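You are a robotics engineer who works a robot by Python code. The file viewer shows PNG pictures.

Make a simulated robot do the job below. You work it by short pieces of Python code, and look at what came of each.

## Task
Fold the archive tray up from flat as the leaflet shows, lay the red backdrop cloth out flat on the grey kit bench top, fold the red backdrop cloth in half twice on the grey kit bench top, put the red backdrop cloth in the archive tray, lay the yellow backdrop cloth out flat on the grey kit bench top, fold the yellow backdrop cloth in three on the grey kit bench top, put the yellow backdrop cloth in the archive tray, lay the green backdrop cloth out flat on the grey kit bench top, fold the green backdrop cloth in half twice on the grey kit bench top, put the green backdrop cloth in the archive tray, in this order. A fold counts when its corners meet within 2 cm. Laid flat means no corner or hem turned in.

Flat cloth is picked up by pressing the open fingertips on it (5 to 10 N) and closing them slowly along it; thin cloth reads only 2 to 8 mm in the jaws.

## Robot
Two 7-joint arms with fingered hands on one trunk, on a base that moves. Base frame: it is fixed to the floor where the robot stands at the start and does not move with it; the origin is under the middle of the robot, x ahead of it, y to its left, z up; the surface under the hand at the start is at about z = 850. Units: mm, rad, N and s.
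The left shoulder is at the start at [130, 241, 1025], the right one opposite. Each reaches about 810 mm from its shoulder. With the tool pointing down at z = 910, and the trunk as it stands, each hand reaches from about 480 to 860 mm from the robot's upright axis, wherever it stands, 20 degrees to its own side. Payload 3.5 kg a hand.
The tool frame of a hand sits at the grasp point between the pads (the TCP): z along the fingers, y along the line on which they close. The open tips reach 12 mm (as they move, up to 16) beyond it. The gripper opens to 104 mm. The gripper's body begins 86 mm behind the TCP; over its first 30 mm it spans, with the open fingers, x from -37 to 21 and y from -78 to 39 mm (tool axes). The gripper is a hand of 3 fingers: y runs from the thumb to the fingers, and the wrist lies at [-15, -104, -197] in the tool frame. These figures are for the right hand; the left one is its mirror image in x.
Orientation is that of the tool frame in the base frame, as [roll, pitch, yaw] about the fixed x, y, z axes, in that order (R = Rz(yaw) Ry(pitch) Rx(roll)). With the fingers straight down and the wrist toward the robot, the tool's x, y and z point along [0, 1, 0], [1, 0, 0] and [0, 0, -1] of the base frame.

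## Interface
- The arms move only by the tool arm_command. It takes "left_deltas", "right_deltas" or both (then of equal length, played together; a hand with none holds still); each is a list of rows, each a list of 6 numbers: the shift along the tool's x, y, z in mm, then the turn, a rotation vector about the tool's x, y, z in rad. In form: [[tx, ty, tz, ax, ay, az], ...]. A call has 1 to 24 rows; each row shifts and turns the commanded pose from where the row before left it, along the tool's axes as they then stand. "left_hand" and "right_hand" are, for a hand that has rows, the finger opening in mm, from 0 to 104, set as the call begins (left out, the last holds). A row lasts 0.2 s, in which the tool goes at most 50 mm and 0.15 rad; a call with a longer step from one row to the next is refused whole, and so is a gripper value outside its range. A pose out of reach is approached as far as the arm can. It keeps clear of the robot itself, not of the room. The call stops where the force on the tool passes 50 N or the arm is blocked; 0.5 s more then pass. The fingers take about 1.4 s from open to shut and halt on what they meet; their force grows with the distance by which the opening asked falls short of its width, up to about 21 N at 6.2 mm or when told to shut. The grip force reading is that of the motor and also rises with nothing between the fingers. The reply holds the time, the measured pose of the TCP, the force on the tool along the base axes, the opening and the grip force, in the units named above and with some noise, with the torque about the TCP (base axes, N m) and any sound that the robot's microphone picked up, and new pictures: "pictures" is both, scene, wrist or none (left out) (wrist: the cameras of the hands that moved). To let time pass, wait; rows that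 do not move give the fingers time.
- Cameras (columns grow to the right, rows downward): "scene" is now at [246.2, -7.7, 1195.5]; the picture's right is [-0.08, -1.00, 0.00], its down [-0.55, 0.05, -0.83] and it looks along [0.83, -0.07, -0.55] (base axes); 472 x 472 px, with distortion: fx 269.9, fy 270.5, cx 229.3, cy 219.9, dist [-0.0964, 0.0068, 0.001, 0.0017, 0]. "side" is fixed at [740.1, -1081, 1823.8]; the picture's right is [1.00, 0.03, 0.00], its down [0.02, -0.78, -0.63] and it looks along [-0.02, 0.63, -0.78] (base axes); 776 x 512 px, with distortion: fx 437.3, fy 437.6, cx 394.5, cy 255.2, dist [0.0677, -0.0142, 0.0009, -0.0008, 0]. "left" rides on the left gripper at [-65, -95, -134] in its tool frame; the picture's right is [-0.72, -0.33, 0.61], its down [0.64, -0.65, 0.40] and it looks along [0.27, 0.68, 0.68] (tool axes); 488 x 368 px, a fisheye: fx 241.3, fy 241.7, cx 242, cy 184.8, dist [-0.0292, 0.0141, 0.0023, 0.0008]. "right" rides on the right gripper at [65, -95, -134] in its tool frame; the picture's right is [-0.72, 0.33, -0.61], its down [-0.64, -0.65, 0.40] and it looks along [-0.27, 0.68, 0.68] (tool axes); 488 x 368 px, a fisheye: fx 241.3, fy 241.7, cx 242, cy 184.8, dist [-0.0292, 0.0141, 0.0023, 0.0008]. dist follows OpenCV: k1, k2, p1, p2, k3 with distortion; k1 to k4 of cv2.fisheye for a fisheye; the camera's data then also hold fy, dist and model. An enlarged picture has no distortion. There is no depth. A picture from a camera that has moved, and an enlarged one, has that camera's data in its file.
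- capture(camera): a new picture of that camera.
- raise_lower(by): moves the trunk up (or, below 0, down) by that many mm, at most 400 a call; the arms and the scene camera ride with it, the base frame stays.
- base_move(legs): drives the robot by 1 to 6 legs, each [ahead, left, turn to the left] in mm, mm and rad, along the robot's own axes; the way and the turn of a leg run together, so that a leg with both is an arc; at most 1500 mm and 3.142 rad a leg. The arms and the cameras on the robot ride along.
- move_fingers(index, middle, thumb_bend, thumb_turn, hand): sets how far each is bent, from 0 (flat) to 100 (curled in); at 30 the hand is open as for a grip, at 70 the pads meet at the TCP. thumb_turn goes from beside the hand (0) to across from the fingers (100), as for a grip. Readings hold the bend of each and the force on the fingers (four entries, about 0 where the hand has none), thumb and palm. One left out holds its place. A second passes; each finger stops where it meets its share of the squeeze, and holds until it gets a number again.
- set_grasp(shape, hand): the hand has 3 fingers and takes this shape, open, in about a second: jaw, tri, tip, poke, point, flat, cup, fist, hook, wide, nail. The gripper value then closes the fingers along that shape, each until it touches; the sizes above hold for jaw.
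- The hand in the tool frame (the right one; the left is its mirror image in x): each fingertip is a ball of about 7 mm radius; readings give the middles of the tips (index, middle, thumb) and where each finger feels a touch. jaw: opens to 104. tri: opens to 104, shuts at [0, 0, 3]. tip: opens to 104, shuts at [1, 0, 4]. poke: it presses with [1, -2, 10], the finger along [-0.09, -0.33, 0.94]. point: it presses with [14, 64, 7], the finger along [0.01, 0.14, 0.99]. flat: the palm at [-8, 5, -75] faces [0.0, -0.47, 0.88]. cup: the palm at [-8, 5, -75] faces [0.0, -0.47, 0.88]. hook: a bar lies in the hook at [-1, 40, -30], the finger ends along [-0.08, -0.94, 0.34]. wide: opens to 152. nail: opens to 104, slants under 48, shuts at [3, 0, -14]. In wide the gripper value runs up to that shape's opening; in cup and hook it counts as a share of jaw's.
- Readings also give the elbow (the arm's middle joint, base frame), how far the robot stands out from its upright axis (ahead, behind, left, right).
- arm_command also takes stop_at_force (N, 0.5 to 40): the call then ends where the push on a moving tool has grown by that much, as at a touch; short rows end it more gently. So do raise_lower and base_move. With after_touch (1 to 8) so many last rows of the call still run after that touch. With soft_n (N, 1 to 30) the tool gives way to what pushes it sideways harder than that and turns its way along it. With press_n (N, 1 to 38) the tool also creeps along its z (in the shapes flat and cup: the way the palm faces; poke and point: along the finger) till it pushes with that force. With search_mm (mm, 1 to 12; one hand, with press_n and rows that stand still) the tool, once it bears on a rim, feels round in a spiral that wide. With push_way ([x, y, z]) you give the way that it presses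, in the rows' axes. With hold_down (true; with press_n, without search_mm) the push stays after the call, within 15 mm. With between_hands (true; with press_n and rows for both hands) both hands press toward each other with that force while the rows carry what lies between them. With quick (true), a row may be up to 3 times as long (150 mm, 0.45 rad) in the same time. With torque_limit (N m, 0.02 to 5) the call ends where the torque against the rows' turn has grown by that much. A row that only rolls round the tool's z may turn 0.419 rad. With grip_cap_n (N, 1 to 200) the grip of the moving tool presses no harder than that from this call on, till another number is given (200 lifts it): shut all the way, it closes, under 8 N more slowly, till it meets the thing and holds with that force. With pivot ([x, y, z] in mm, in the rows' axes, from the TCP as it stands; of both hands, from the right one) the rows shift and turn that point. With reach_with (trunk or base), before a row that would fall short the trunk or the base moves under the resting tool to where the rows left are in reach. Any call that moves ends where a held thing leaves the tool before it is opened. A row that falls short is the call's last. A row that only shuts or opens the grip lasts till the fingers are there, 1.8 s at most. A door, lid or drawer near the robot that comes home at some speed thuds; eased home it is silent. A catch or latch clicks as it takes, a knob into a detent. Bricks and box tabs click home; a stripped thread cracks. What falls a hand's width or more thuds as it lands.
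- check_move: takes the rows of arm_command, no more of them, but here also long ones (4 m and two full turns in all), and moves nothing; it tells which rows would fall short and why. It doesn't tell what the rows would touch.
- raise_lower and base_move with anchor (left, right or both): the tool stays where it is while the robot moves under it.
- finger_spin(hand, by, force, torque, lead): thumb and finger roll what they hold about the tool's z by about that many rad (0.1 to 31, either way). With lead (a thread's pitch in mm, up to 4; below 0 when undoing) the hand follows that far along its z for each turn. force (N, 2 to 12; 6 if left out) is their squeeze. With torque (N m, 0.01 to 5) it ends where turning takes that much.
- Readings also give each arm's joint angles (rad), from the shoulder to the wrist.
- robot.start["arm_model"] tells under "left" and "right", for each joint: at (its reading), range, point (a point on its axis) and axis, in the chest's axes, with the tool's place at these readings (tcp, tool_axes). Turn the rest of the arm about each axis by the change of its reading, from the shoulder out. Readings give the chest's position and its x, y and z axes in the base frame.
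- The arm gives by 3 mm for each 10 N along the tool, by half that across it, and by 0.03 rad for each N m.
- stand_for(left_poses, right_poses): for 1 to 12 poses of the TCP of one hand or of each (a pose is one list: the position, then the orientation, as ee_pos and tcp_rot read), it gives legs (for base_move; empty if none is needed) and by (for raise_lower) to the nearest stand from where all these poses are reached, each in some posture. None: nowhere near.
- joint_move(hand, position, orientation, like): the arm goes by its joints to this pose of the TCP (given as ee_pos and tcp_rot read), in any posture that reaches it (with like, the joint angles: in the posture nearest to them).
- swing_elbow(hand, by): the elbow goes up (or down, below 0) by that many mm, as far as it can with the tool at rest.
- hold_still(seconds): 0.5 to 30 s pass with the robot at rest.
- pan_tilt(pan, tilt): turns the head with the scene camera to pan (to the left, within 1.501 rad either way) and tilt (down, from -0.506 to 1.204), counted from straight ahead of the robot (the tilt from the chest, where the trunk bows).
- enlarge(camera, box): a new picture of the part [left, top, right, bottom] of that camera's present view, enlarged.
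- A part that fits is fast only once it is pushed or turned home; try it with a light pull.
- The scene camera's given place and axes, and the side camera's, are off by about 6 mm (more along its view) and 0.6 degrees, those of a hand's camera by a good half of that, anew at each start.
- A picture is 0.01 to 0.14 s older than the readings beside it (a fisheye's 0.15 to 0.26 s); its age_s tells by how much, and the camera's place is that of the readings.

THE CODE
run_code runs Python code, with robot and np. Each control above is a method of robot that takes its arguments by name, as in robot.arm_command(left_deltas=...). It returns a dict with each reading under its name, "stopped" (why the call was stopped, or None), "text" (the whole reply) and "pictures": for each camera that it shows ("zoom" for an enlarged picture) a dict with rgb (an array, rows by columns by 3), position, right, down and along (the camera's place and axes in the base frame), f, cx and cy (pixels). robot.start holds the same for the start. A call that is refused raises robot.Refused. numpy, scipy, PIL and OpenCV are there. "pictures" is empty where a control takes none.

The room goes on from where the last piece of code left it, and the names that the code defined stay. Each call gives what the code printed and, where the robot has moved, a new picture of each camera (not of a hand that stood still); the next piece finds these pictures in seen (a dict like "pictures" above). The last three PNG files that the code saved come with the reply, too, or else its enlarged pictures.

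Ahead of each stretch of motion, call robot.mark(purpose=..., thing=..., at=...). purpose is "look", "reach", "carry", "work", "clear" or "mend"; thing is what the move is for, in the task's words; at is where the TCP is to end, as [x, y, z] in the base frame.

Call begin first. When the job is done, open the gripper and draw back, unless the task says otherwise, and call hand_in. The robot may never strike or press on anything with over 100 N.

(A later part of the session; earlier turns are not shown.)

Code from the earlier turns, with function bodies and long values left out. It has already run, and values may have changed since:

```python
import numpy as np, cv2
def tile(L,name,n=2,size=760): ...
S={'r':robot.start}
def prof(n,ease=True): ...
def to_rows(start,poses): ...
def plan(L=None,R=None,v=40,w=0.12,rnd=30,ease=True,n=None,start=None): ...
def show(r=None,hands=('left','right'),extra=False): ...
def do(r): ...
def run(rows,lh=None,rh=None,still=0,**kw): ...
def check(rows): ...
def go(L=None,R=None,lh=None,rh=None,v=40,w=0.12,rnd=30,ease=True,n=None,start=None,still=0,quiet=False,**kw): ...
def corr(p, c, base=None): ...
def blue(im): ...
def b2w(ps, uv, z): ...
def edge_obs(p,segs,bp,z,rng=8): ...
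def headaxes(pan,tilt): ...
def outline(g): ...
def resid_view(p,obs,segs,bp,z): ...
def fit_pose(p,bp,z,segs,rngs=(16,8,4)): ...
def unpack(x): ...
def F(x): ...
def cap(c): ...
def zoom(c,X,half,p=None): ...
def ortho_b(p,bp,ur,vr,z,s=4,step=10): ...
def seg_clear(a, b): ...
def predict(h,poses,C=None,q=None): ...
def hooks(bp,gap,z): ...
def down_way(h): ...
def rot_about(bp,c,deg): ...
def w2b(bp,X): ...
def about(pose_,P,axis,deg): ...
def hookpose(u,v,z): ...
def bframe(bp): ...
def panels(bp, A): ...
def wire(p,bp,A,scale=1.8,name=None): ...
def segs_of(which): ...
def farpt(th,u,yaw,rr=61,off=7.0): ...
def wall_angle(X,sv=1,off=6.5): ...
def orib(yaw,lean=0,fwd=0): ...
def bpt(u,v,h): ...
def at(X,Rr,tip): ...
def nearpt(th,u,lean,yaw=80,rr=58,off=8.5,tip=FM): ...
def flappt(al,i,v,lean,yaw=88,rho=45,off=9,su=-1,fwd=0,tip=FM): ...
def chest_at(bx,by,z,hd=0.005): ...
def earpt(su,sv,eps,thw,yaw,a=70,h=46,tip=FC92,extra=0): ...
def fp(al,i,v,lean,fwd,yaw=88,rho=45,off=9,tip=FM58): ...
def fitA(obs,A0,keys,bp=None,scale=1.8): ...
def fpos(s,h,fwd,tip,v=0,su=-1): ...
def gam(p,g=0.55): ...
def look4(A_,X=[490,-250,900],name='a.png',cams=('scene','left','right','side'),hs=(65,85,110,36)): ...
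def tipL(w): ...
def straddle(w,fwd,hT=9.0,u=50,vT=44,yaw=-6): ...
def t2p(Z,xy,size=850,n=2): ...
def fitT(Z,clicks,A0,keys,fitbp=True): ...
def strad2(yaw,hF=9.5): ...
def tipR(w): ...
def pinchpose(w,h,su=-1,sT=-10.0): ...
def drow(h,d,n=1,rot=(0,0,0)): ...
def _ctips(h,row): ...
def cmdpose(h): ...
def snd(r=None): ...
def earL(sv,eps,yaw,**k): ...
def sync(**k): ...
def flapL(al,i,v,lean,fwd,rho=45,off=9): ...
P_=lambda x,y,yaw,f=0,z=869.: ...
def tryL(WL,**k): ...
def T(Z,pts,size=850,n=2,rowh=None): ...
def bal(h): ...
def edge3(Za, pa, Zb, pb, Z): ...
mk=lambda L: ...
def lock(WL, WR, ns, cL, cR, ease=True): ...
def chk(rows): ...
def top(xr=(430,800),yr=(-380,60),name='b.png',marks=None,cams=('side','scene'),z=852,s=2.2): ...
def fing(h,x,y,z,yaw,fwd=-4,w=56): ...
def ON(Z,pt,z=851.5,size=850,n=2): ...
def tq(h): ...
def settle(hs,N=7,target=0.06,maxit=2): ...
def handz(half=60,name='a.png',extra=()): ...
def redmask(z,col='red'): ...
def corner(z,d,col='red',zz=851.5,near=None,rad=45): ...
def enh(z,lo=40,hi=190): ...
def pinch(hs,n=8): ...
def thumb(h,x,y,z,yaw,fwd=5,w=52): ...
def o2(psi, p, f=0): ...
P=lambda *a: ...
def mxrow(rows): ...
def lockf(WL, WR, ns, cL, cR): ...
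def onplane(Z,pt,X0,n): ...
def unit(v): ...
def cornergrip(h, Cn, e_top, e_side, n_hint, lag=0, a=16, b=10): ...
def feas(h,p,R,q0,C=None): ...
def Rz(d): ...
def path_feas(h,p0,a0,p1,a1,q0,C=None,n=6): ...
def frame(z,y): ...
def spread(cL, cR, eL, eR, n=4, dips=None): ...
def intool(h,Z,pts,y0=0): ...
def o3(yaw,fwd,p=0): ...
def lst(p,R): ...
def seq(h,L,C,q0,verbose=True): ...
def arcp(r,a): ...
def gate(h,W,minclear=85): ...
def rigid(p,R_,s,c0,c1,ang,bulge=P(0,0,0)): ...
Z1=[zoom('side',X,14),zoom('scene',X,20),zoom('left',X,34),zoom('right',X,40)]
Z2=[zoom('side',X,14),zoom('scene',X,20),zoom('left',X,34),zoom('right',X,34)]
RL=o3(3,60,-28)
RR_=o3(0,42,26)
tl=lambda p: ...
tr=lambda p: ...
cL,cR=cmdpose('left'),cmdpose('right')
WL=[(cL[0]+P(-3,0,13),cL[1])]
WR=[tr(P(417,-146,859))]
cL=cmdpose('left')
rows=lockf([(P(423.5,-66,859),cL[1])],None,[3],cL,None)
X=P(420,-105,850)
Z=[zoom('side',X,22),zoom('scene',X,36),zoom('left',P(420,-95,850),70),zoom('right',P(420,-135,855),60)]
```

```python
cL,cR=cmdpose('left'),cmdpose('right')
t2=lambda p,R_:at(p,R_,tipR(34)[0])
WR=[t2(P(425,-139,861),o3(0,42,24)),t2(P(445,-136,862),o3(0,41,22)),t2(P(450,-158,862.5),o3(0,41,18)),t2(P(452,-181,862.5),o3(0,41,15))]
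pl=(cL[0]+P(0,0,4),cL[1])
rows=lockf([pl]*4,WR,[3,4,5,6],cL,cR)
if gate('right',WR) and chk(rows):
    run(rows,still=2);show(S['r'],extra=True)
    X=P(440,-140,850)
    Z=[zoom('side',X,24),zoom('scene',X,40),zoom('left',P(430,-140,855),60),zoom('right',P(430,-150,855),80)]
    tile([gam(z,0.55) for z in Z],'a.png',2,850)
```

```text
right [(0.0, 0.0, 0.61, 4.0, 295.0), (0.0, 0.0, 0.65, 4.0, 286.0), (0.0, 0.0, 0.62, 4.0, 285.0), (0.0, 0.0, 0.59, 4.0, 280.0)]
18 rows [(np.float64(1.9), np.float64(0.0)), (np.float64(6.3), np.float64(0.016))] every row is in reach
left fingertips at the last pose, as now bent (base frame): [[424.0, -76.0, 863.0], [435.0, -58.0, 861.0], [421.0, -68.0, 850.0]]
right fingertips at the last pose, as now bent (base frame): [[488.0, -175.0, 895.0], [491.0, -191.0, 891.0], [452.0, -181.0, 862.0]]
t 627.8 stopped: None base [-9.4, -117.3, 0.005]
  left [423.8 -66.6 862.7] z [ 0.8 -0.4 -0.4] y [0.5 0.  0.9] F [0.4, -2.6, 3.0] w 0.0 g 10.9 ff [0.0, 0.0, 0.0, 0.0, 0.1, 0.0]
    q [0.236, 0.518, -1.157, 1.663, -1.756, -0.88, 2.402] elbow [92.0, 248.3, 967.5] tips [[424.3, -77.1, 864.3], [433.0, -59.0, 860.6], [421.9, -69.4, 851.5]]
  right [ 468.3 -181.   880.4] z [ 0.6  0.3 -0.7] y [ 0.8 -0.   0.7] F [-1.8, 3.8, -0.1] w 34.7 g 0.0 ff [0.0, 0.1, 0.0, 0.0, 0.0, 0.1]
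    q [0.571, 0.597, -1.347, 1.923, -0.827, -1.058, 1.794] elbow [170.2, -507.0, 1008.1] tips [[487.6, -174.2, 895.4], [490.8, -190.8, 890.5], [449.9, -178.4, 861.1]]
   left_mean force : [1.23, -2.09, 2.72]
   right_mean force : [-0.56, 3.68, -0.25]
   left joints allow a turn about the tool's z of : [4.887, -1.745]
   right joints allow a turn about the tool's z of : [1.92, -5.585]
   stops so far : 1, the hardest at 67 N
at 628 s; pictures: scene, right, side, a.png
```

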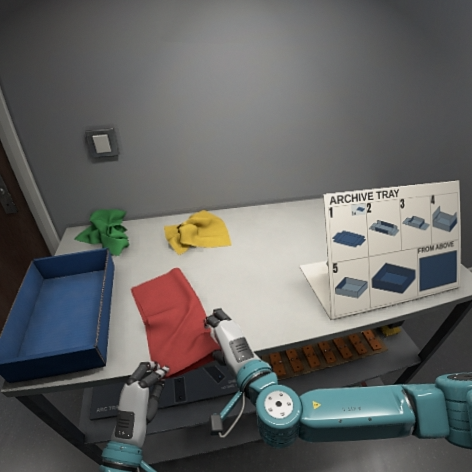

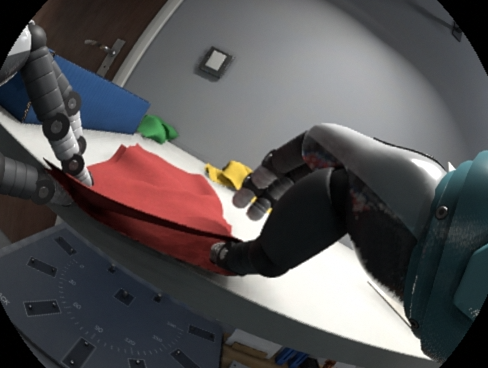

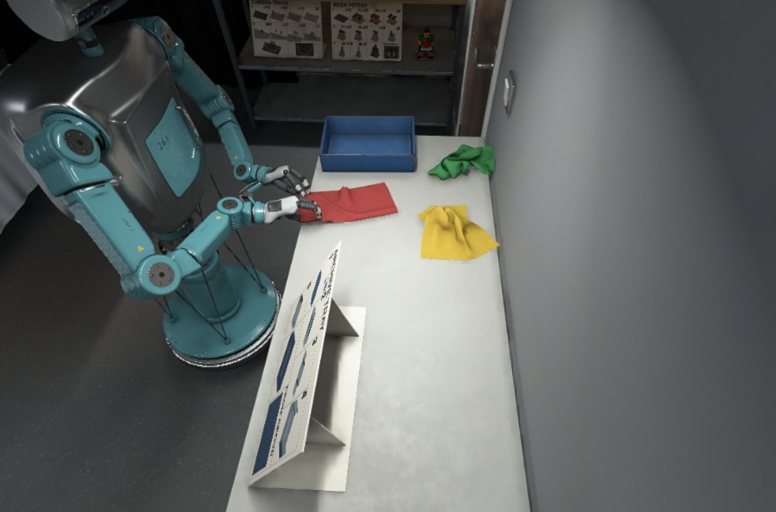

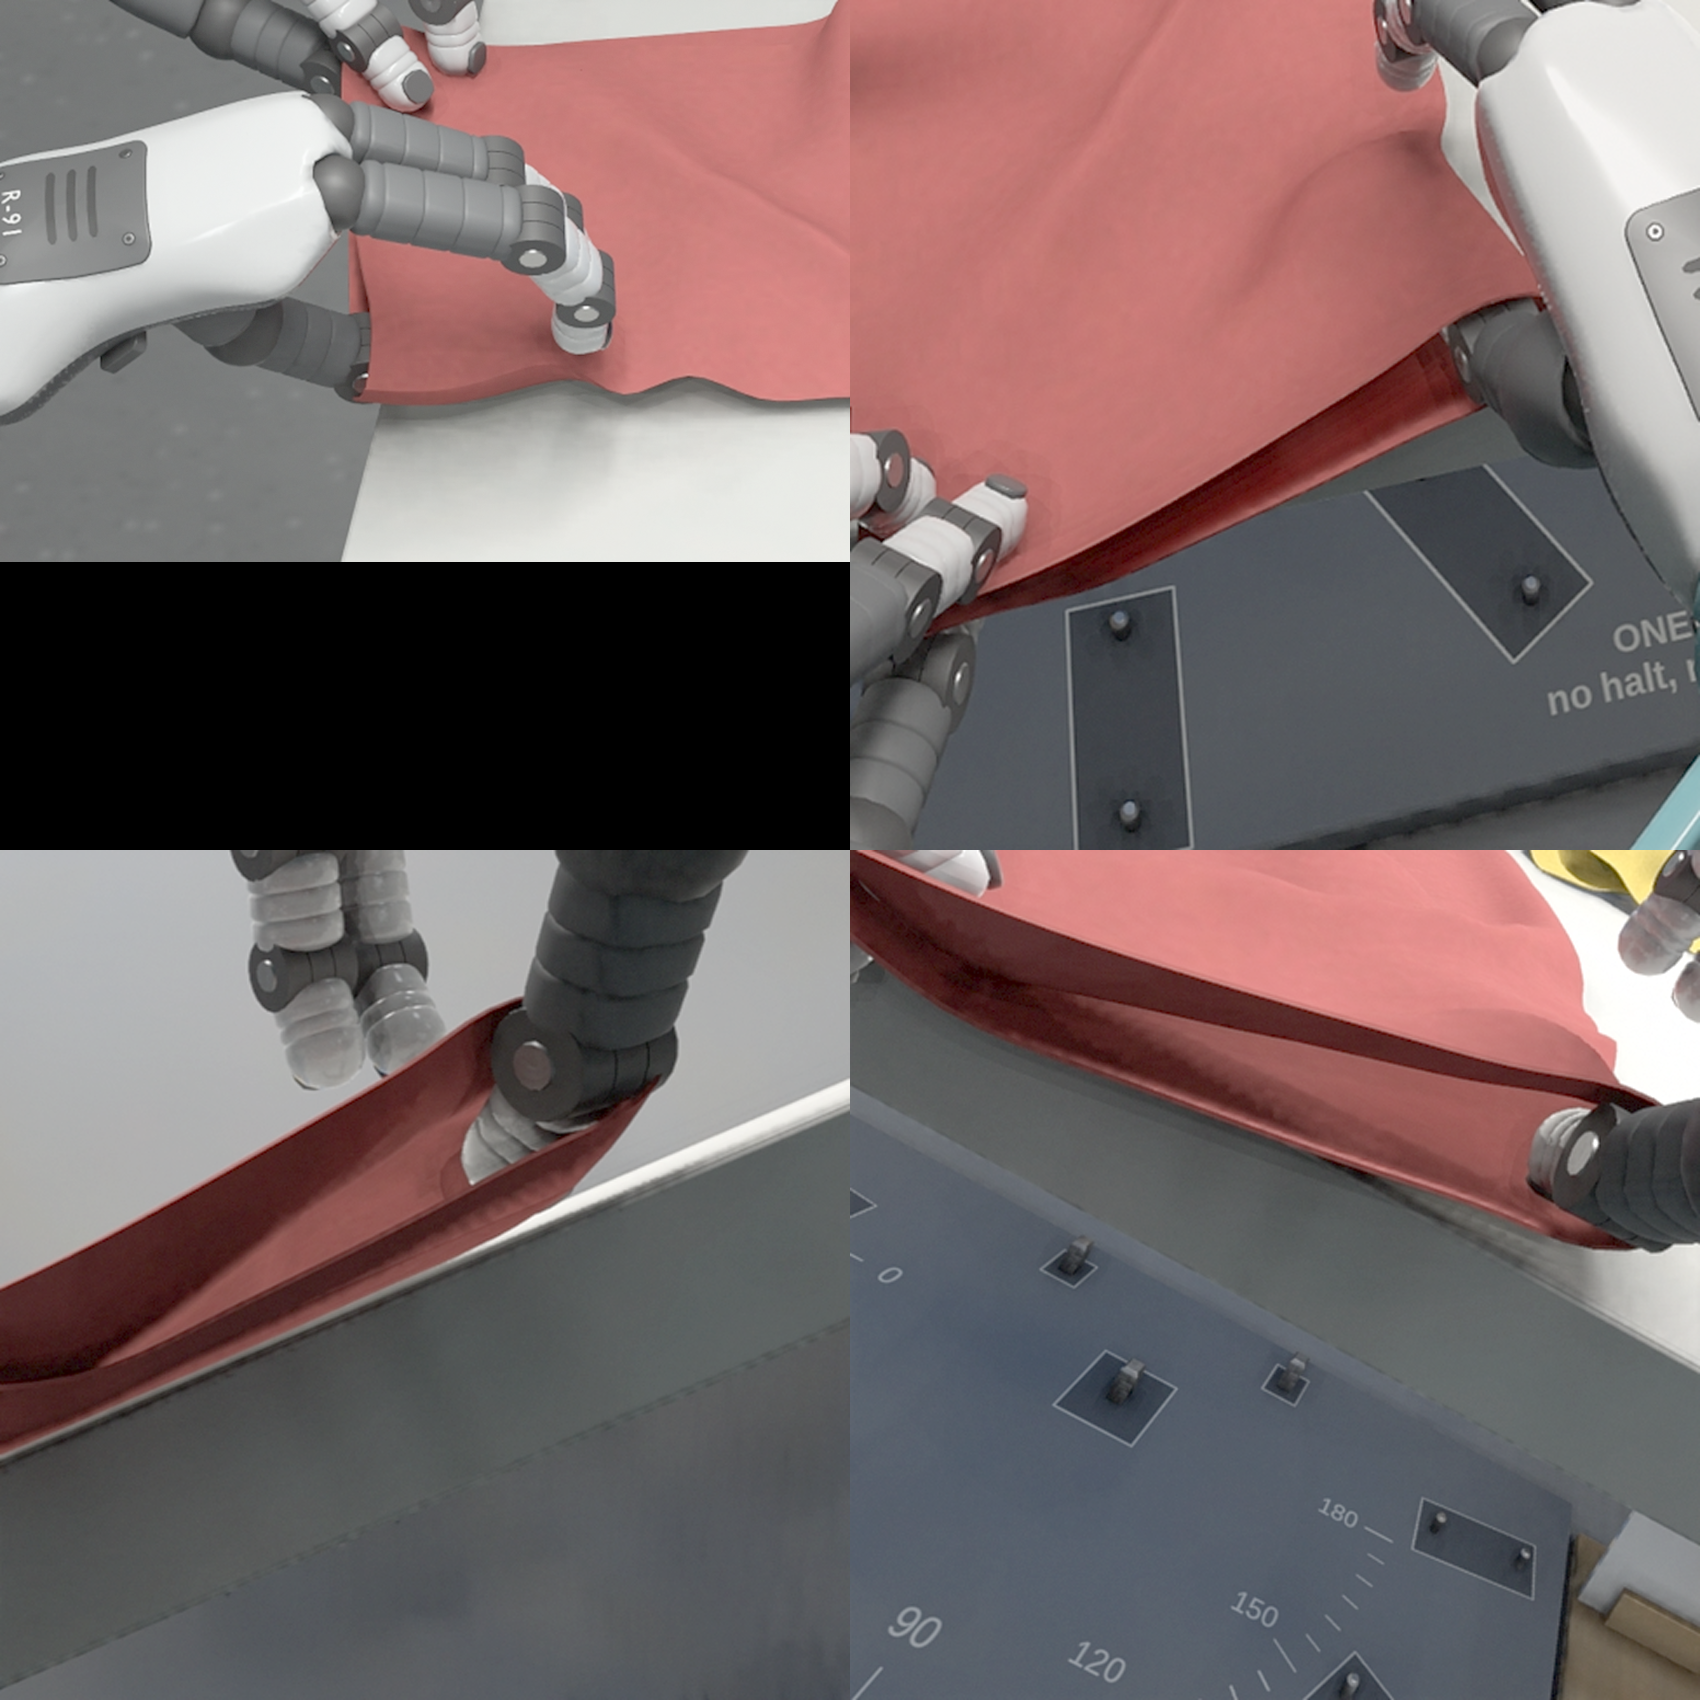

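```python
cL,cR=cmdpose('left'),cmdpose('right')
pl=(cL[0]+P(-17,-1,2),cL[1])
WL=[pl,pl,pl,pl]
WR=[(cR[0]+P(-19,2,0),cR[1]),(cR[0]+P(-20,10,0),cR[1]),(cR[0]+P(-42,9,0),cR[1]),(cR[0]+P(-64,4,-2),o3(0,44,17))]
rows=lockf(WL,WR,[4,2,3,3],cL,cR)
if gate('right',WR) and chk(rows):
    run(rows,still=2);show(S['r'],extra=True)
    X=P(420,-160,855)
    Z=[zoom('side',X,22),zoom('scene',X,36),zoom('left',X,50),zoom('right',X,70)]
    tile([gam(z,0.55) for z in Z],'a.png',2,850)
```

```text
right [(0.0, 0.0, 0.55, 4.0, 287.0), (0.0, 0.0, 0.56, 4.0, 295.0), (0.0, 0.0, 0.5, 4.0, 300.0), (0.0, 0.0, 0.49, 4.0, 299.0)]
12 rows [(np.float64(6.7), np.float64(0.0)), (np.float64(8.8), np.float64(0.03))] every row is in reach
left fingertips at the last pose, as now bent (base frame): [[407.0, -78.0, 866.0], [416.0, -59.0, 862.0], [405.0, -69.0, 853.0]]
right fingertips at the last pose, as now bent (base frame): [[423.0, -171.0, 894.0], [427.0, -187.0, 890.0], [388.0, -175.0, 859.0]]
t 630.8 stopped: None base [-9.4, -117.3, 0.005]
  left [406.4 -64.5 864.9] z [ 0.8 -0.4 -0.4] y [0.5 0.  0.9] F [-0.7, 0.5, 0.4] w 0.0 g 11.4 ff [0.0, 0.1, 0.0, 0.0, 0.1, 0.1]
    q [0.197, 0.539, -1.164, 1.712, -1.763, -0.899, 2.374] elbow [81.2, 253.6, 970.2] tips [[406.9, -75.0, 866.4], [415.7, -56.7, 861.3], [406.0, -65.6, 854.0]]
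  right [ 404.1 -176.6  878.8] z [ 0.7  0.3 -0.7] y [0.7 0.  0.7] F [-0.4, 0.9, -0.2] w 34.8 g 0.0 ff [0.0, 0.0, 0.1, 0.0, 0.0, 0.0]
    q [0.461, 0.642, -1.433, 2.032, -1.038, -1.147, 1.855] elbow [140.1, -515.1, 996.9] tips [[422.4, -169.7, 894.9], [426.3, -186.0, 889.8], [388.8, -175.6, 859.8]]
   left_mean force : [0.23, 0.04, -0.08]
   right_mean force : [-0.26, 0.1, 0.32]
   left joints allow a turn about the tool's z of : [4.887, -1.92]
   right joints allow a turn about the tool's z of : [1.745, -2.269]
   stops so far : 1, the hardest at 67 N
at 631 s; pictures: scene, right, left, side, a.png
```

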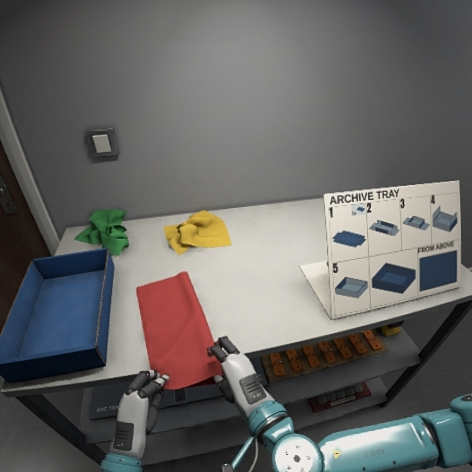

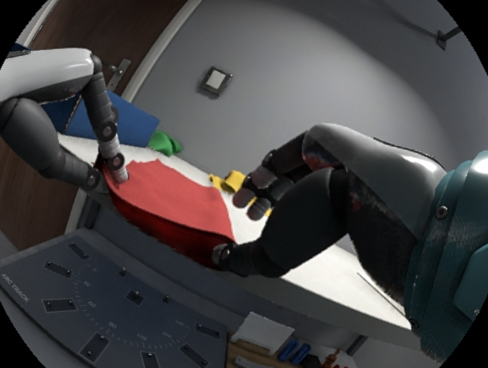

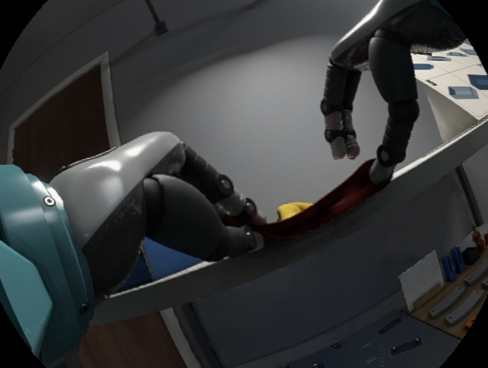

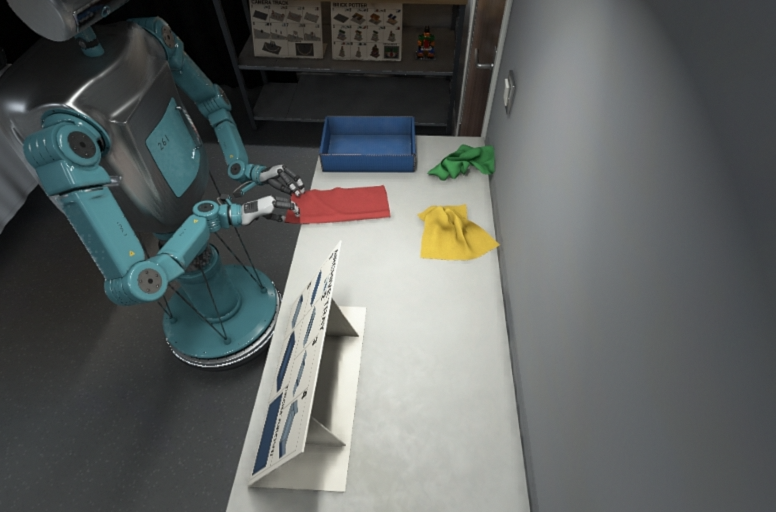

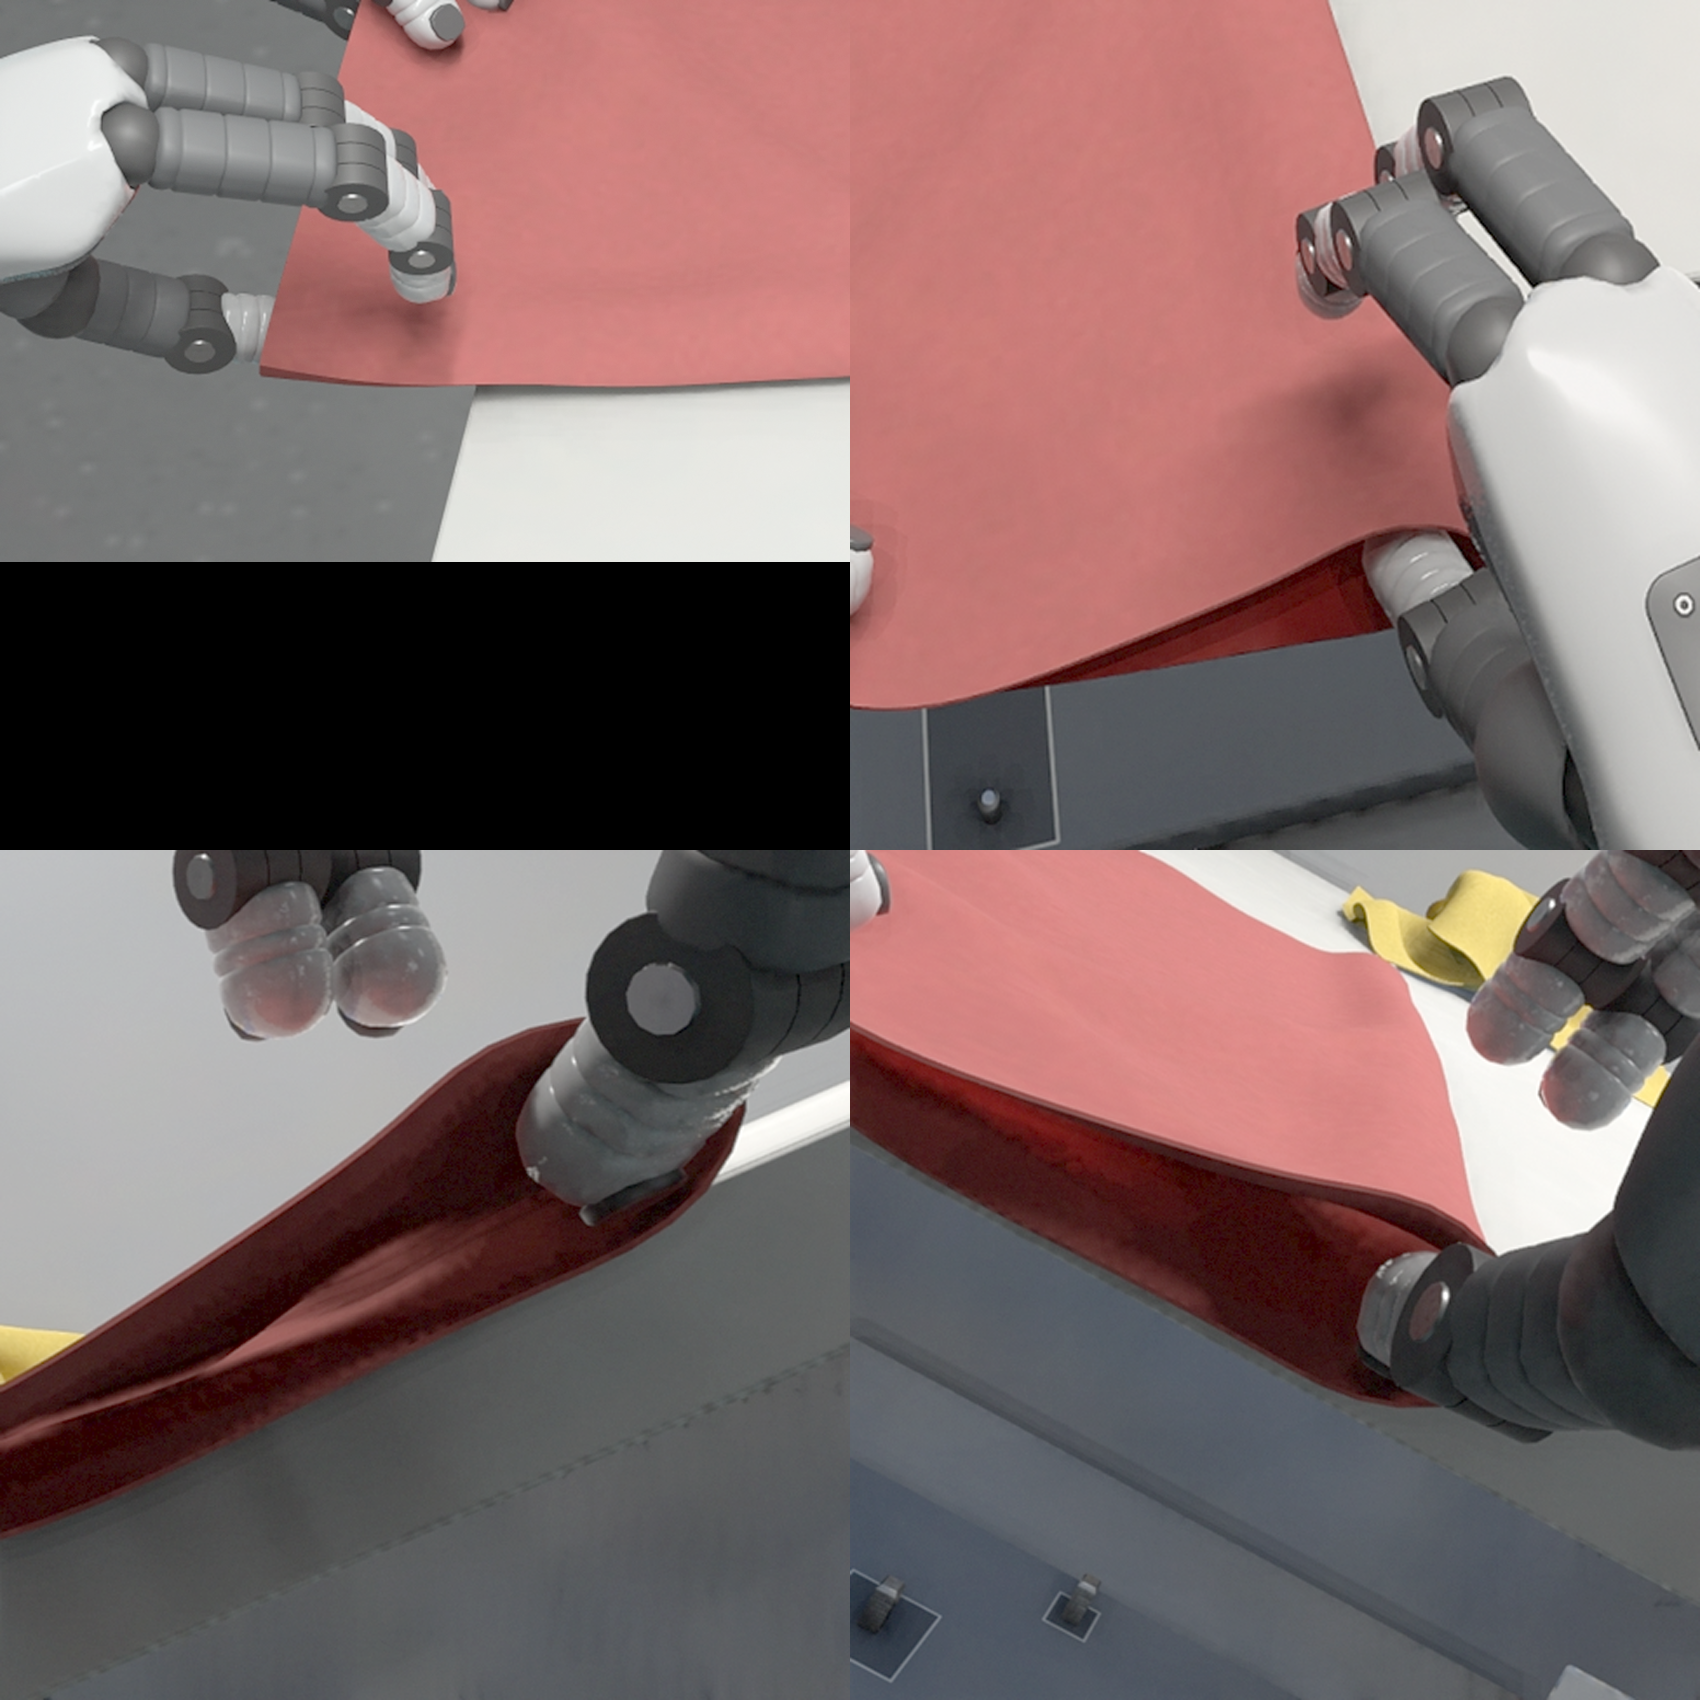

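```python
cR=cmdpose('right')
WR=[(cR[0]+P(-8,7,-6),cR[1]),(cR[0]+P(-26,6,-14),o3(0,50,22)),(cR[0]+P(-30,-2,-32),o3(0,58,26))]
rows=lockf(None,WR,[2,3,3],None,cR)
if gate('right',WR) and chk(rows):
    robot.mark(purpose='reach',thing='red backdrop cloth',at=[400,-180,855])
    run(rows,rh=40,still=2);show(S['r'],extra=True)
    X=P(400,-165,850)
    Z=[zoom('side',X,22),zoom('scene',X,36),zoom('left',X,50),zoom('right',X,70)]
    tile([gam(z,0.55) for z in Z],'a.png',2,850)
```

```text
right [(0.0, 0.0, 0.51, 4.0, 307.0), (0.0, 0.0, 0.59, 4.0, 309.0), (0.0, 0.0, 0.64, 7.0, 300.0)]
8 rows [(np.float64(8.1), np.float64(0.056))] every row is in reach
right fingertips at the last pose, as now bent (base frame): [[388.0, -173.0, 867.0], [395.0, -188.0, 862.0], [364.0, -179.0, 824.0]]
t 632.8 stopped: None base [-9.4, -117.3, 0.005]
  left [406.3 -64.6 864.9] z [ 0.8 -0.4 -0.4] y [0.5 0.  0.9] F [-0.1, -0.2, -0.3] w 0.0 g 11.0 ff [0.0, 0.0, 0.1, 0.0, 0.1, 0.1]
    q [0.197, 0.539, -1.164, 1.712, -1.763, -0.899, 2.374] elbow [81.2, 253.6, 970.2] tips [[406.8, -75.1, 866.4], [415.6, -56.8, 861.3], [405.9, -65.7, 854.0]]
  right [ 374.3 -180.2  847.5] z [ 0.8  0.4 -0.5] y [0.5 0.  0.8] F [0.2, 0.7, 0.5] w 39.1 g 0.0 ff [0.0, 0.0, 0.1, 0.1, 0.1, 0.0]
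    q [0.396, 0.641, -1.539, 1.744, -1.592, -1.154, 2.36] elbow [124.3, -515.5, 990.4] tips [[389.3, -173.1, 870.1], [395.6, -188.5, 865.9], [361.2, -178.7, 822.1]]
   left_mean force : [0.11, 0.05, -0.02]
   right_mean force : [-0.1, -0.01, -0.39]
   right joints allow a turn about the tool's z of : [2.793, -4.887]
   stops so far : 1, the hardest at 67 N
at 633 s; pictures: scene, right, side, a.png
```

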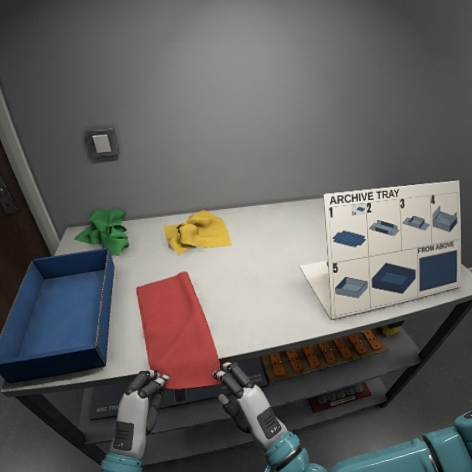

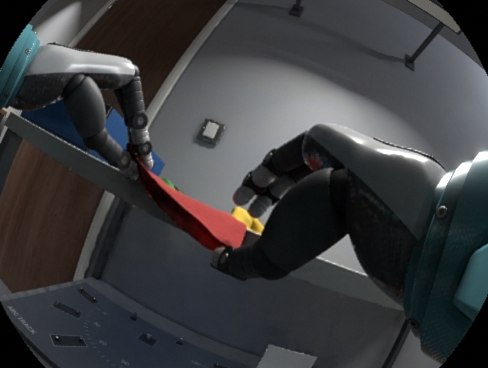

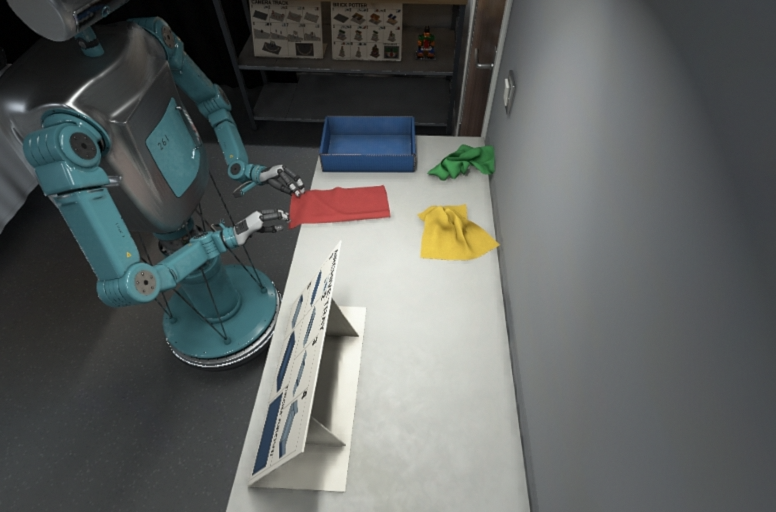

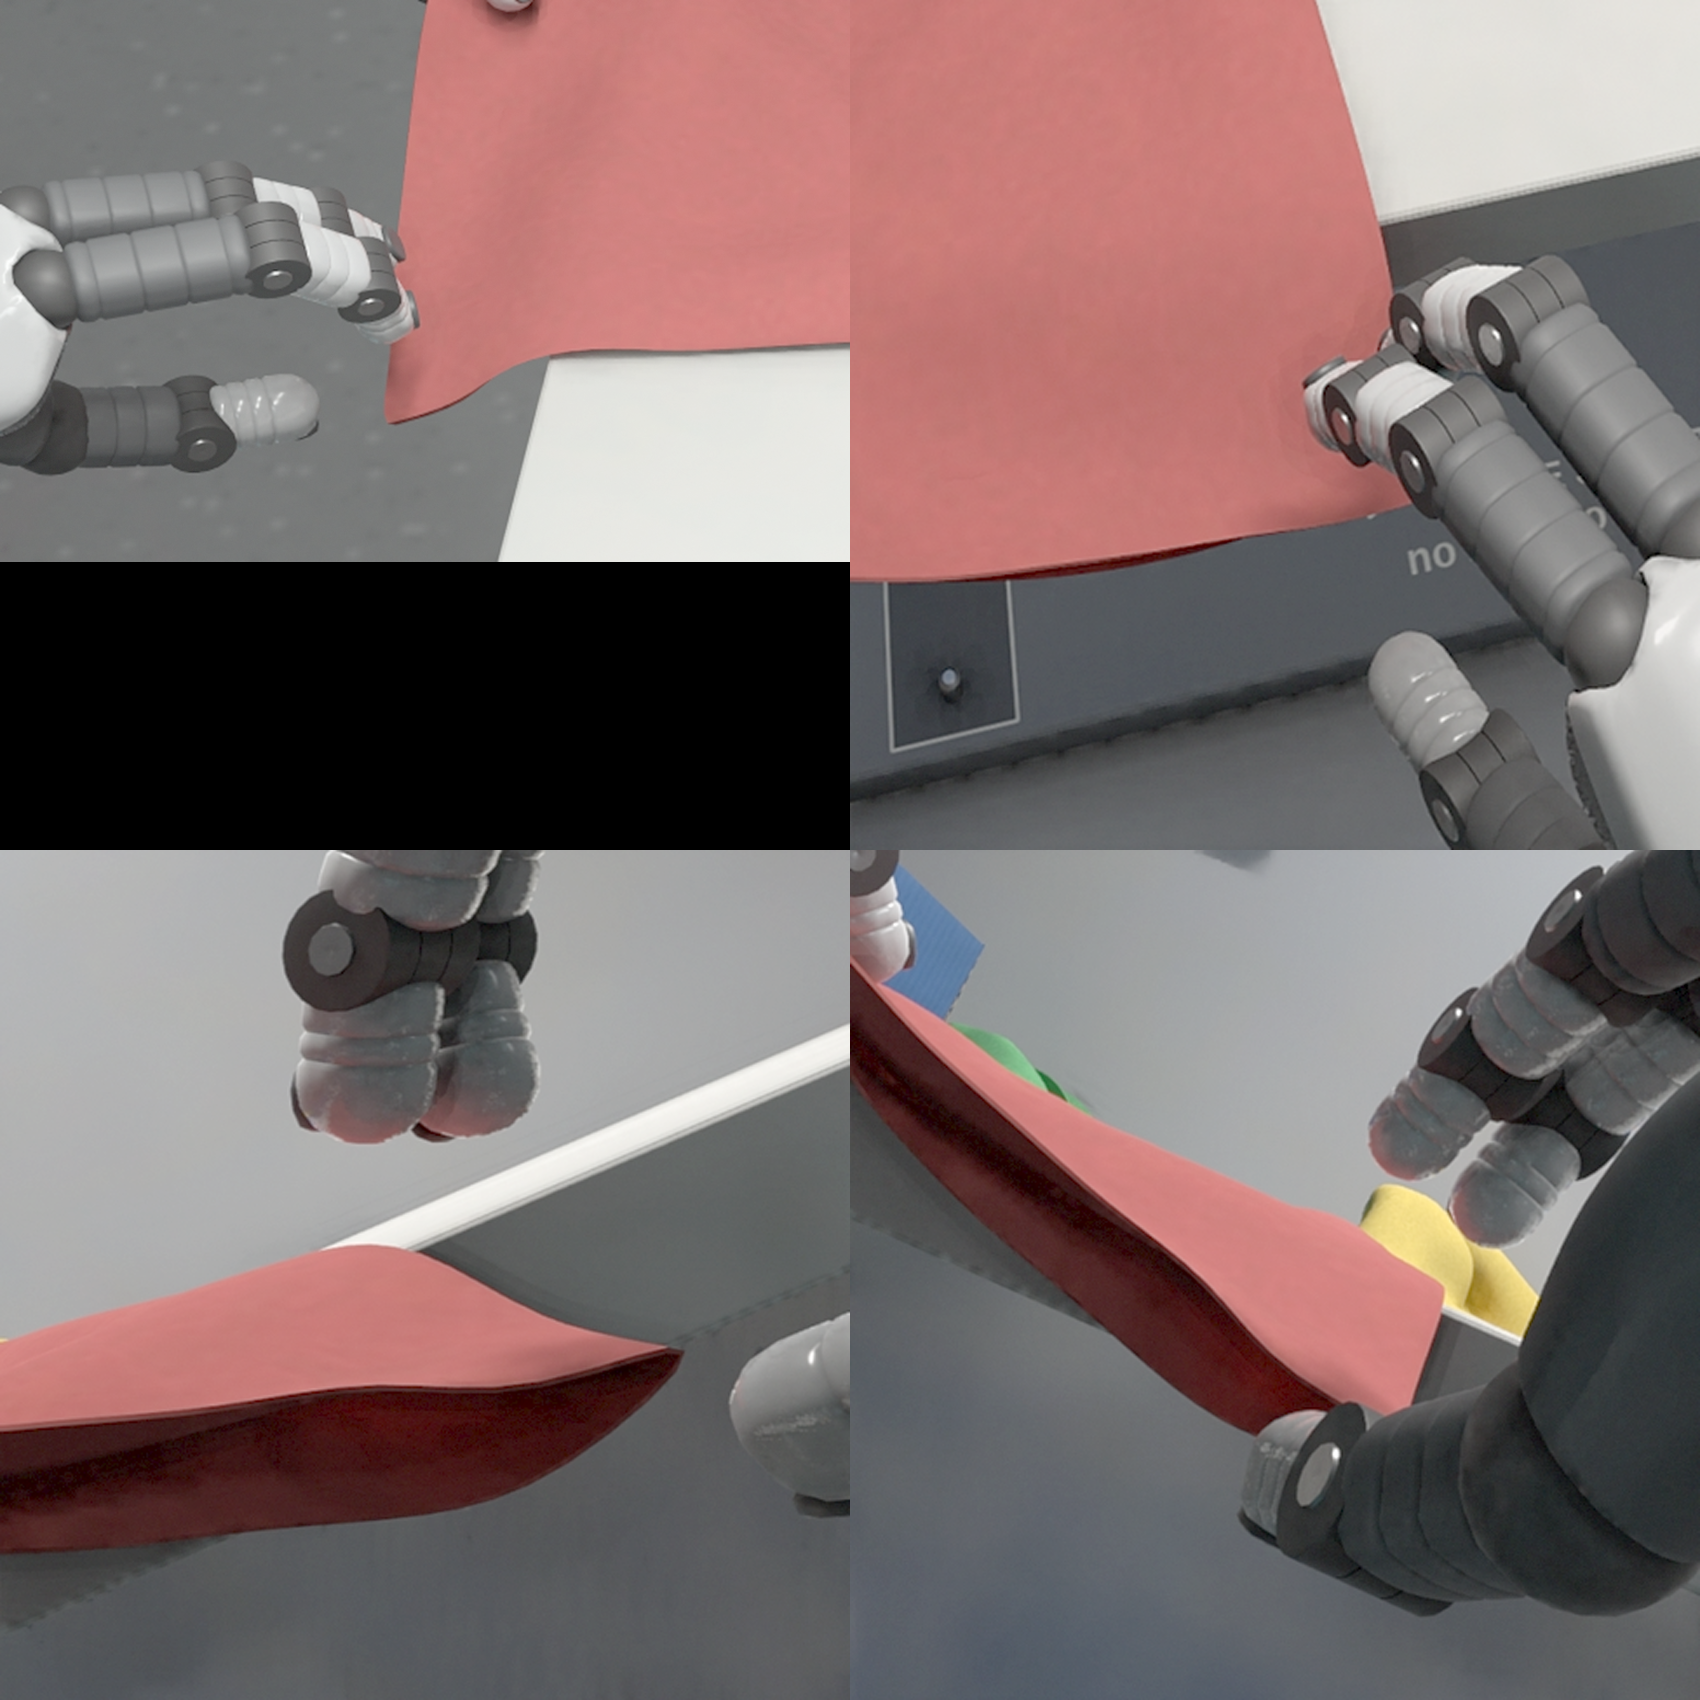

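```python
sp=T(Z,[(386,421),(682,1353)])
for pt in [(600,1425),(500,1490),(420,1515),(250,1532),(500,1388),(350,1390)]: print(pt,np.round(onplane(Z,pt,sp,P(1,0,0)),1))
ON(Z,(550,355),851)
```

```text
[ 390.8 -188.2  827.3] [0.7 0.7] [[398.8, -210.1], [249.9, -87.6]]
(600, 1425) [ 390.8 -175.1  824.2]
(500, 1490) [ 390.8 -161.5  822.2]
(420, 1515) [ 390.8 -152.2  823.1]
(250, 1532) [ 390.8 -134.4  828.6]
(500, 1388) [ 390.8 -167.4  832. ]
(350, 1390) [ 390.8 -152.2  838.2]
[ 433.8 -188.2  851. ]
at 633 s; pictures: none, as the robot has not moved
```

```python
cR=cmdpose('right');RR_=o3(0,59,28)
t3=lambda p,w:at(p,RR_,tipR(w)[0])
WR=[t3(P(372,-179,811),52),t3(P(403,-177,810),52)]
rows=lockf(None,WR,[2,3],None,cR)
if gate('right',WR) and chk(rows):
    run(rows,rh=52)
    W2=[t3(P(399,-177,843),24)];run(lockf(None,W2,[4],None,WR[-1]),rh=24)
    run(lockf(None,[(P(401,-177,861),RR_)],[2],None,W2[-1]),rh=0,still=2,grip_cap_n=11);show(S['r'],extra=True)
    X=P(400,-165,858)
    Z=[zoom('side',P(400,-125,858),24),zoom('scene',P(400,-125,858),40),zoom('left',X,50),zoom('right',X,70)]
    tile([gam(z,0.55) for z in Z],'a.png',2,850)
```

```text
right [(0.0, 0.0, 0.54, 7.0, 292.0), (0.0, 0.0, 0.5, 7.0, 279.0)]
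5 rows [(np.float64(12.1), np.float64(0.027))] every row is in reach
right fingertips at the last pose, as now bent (base frame): [[433.0, -171.0, 863.0], [439.0, -186.0, 858.0], [406.0, -177.0, 814.0]]
t 637.3 stopped: None base [-9.4, -117.3, 0.005]
  left [406.3 -64.6 864.9] z [ 0.8 -0.4 -0.4] y [0.5 0.  0.9] F [0.5, 0.3, 0.0] w 0.0 g 11.1 ff [0.1, 0.0, 0.0, 0.0, 0.1, 0.0]
    q [0.197, 0.539, -1.164, 1.712, -1.763, -0.899, 2.374] elbow [81.2, 253.6, 970.2] tips [[406.8, -75.1, 866.4], [415.6, -56.8, 861.3], [405.9, -65.7, 854.0]]
  right [ 401.1 -176.8  861.7] z [ 0.8  0.5 -0.5] y [0.5 0.  0.9] F [0.1, -1.2, -0.7] w 0.1 g 3.8 ff [0.0, 0.0, 0.1, 0.0, 0.1, 0.0]
    q [0.469, 0.644, -1.536, 1.731, -1.574, -1.108, 2.405] elbow [138.2, -517.7, 997.9] tips [[405.5, -167.5, 866.9], [412.7, -183.5, 861.1], [401.0, -174.5, 851.5]]
   left_mean force : [-0.03, 0.08, -0.12]
   right_mean force : [0.16, -0.2, -0.05]
   right joints allow a turn about the tool's z of : [2.793, -4.887]
   stops so far : 1, the hardest at 67 N
at 638 s; pictures: scene, right, side, a.png
```

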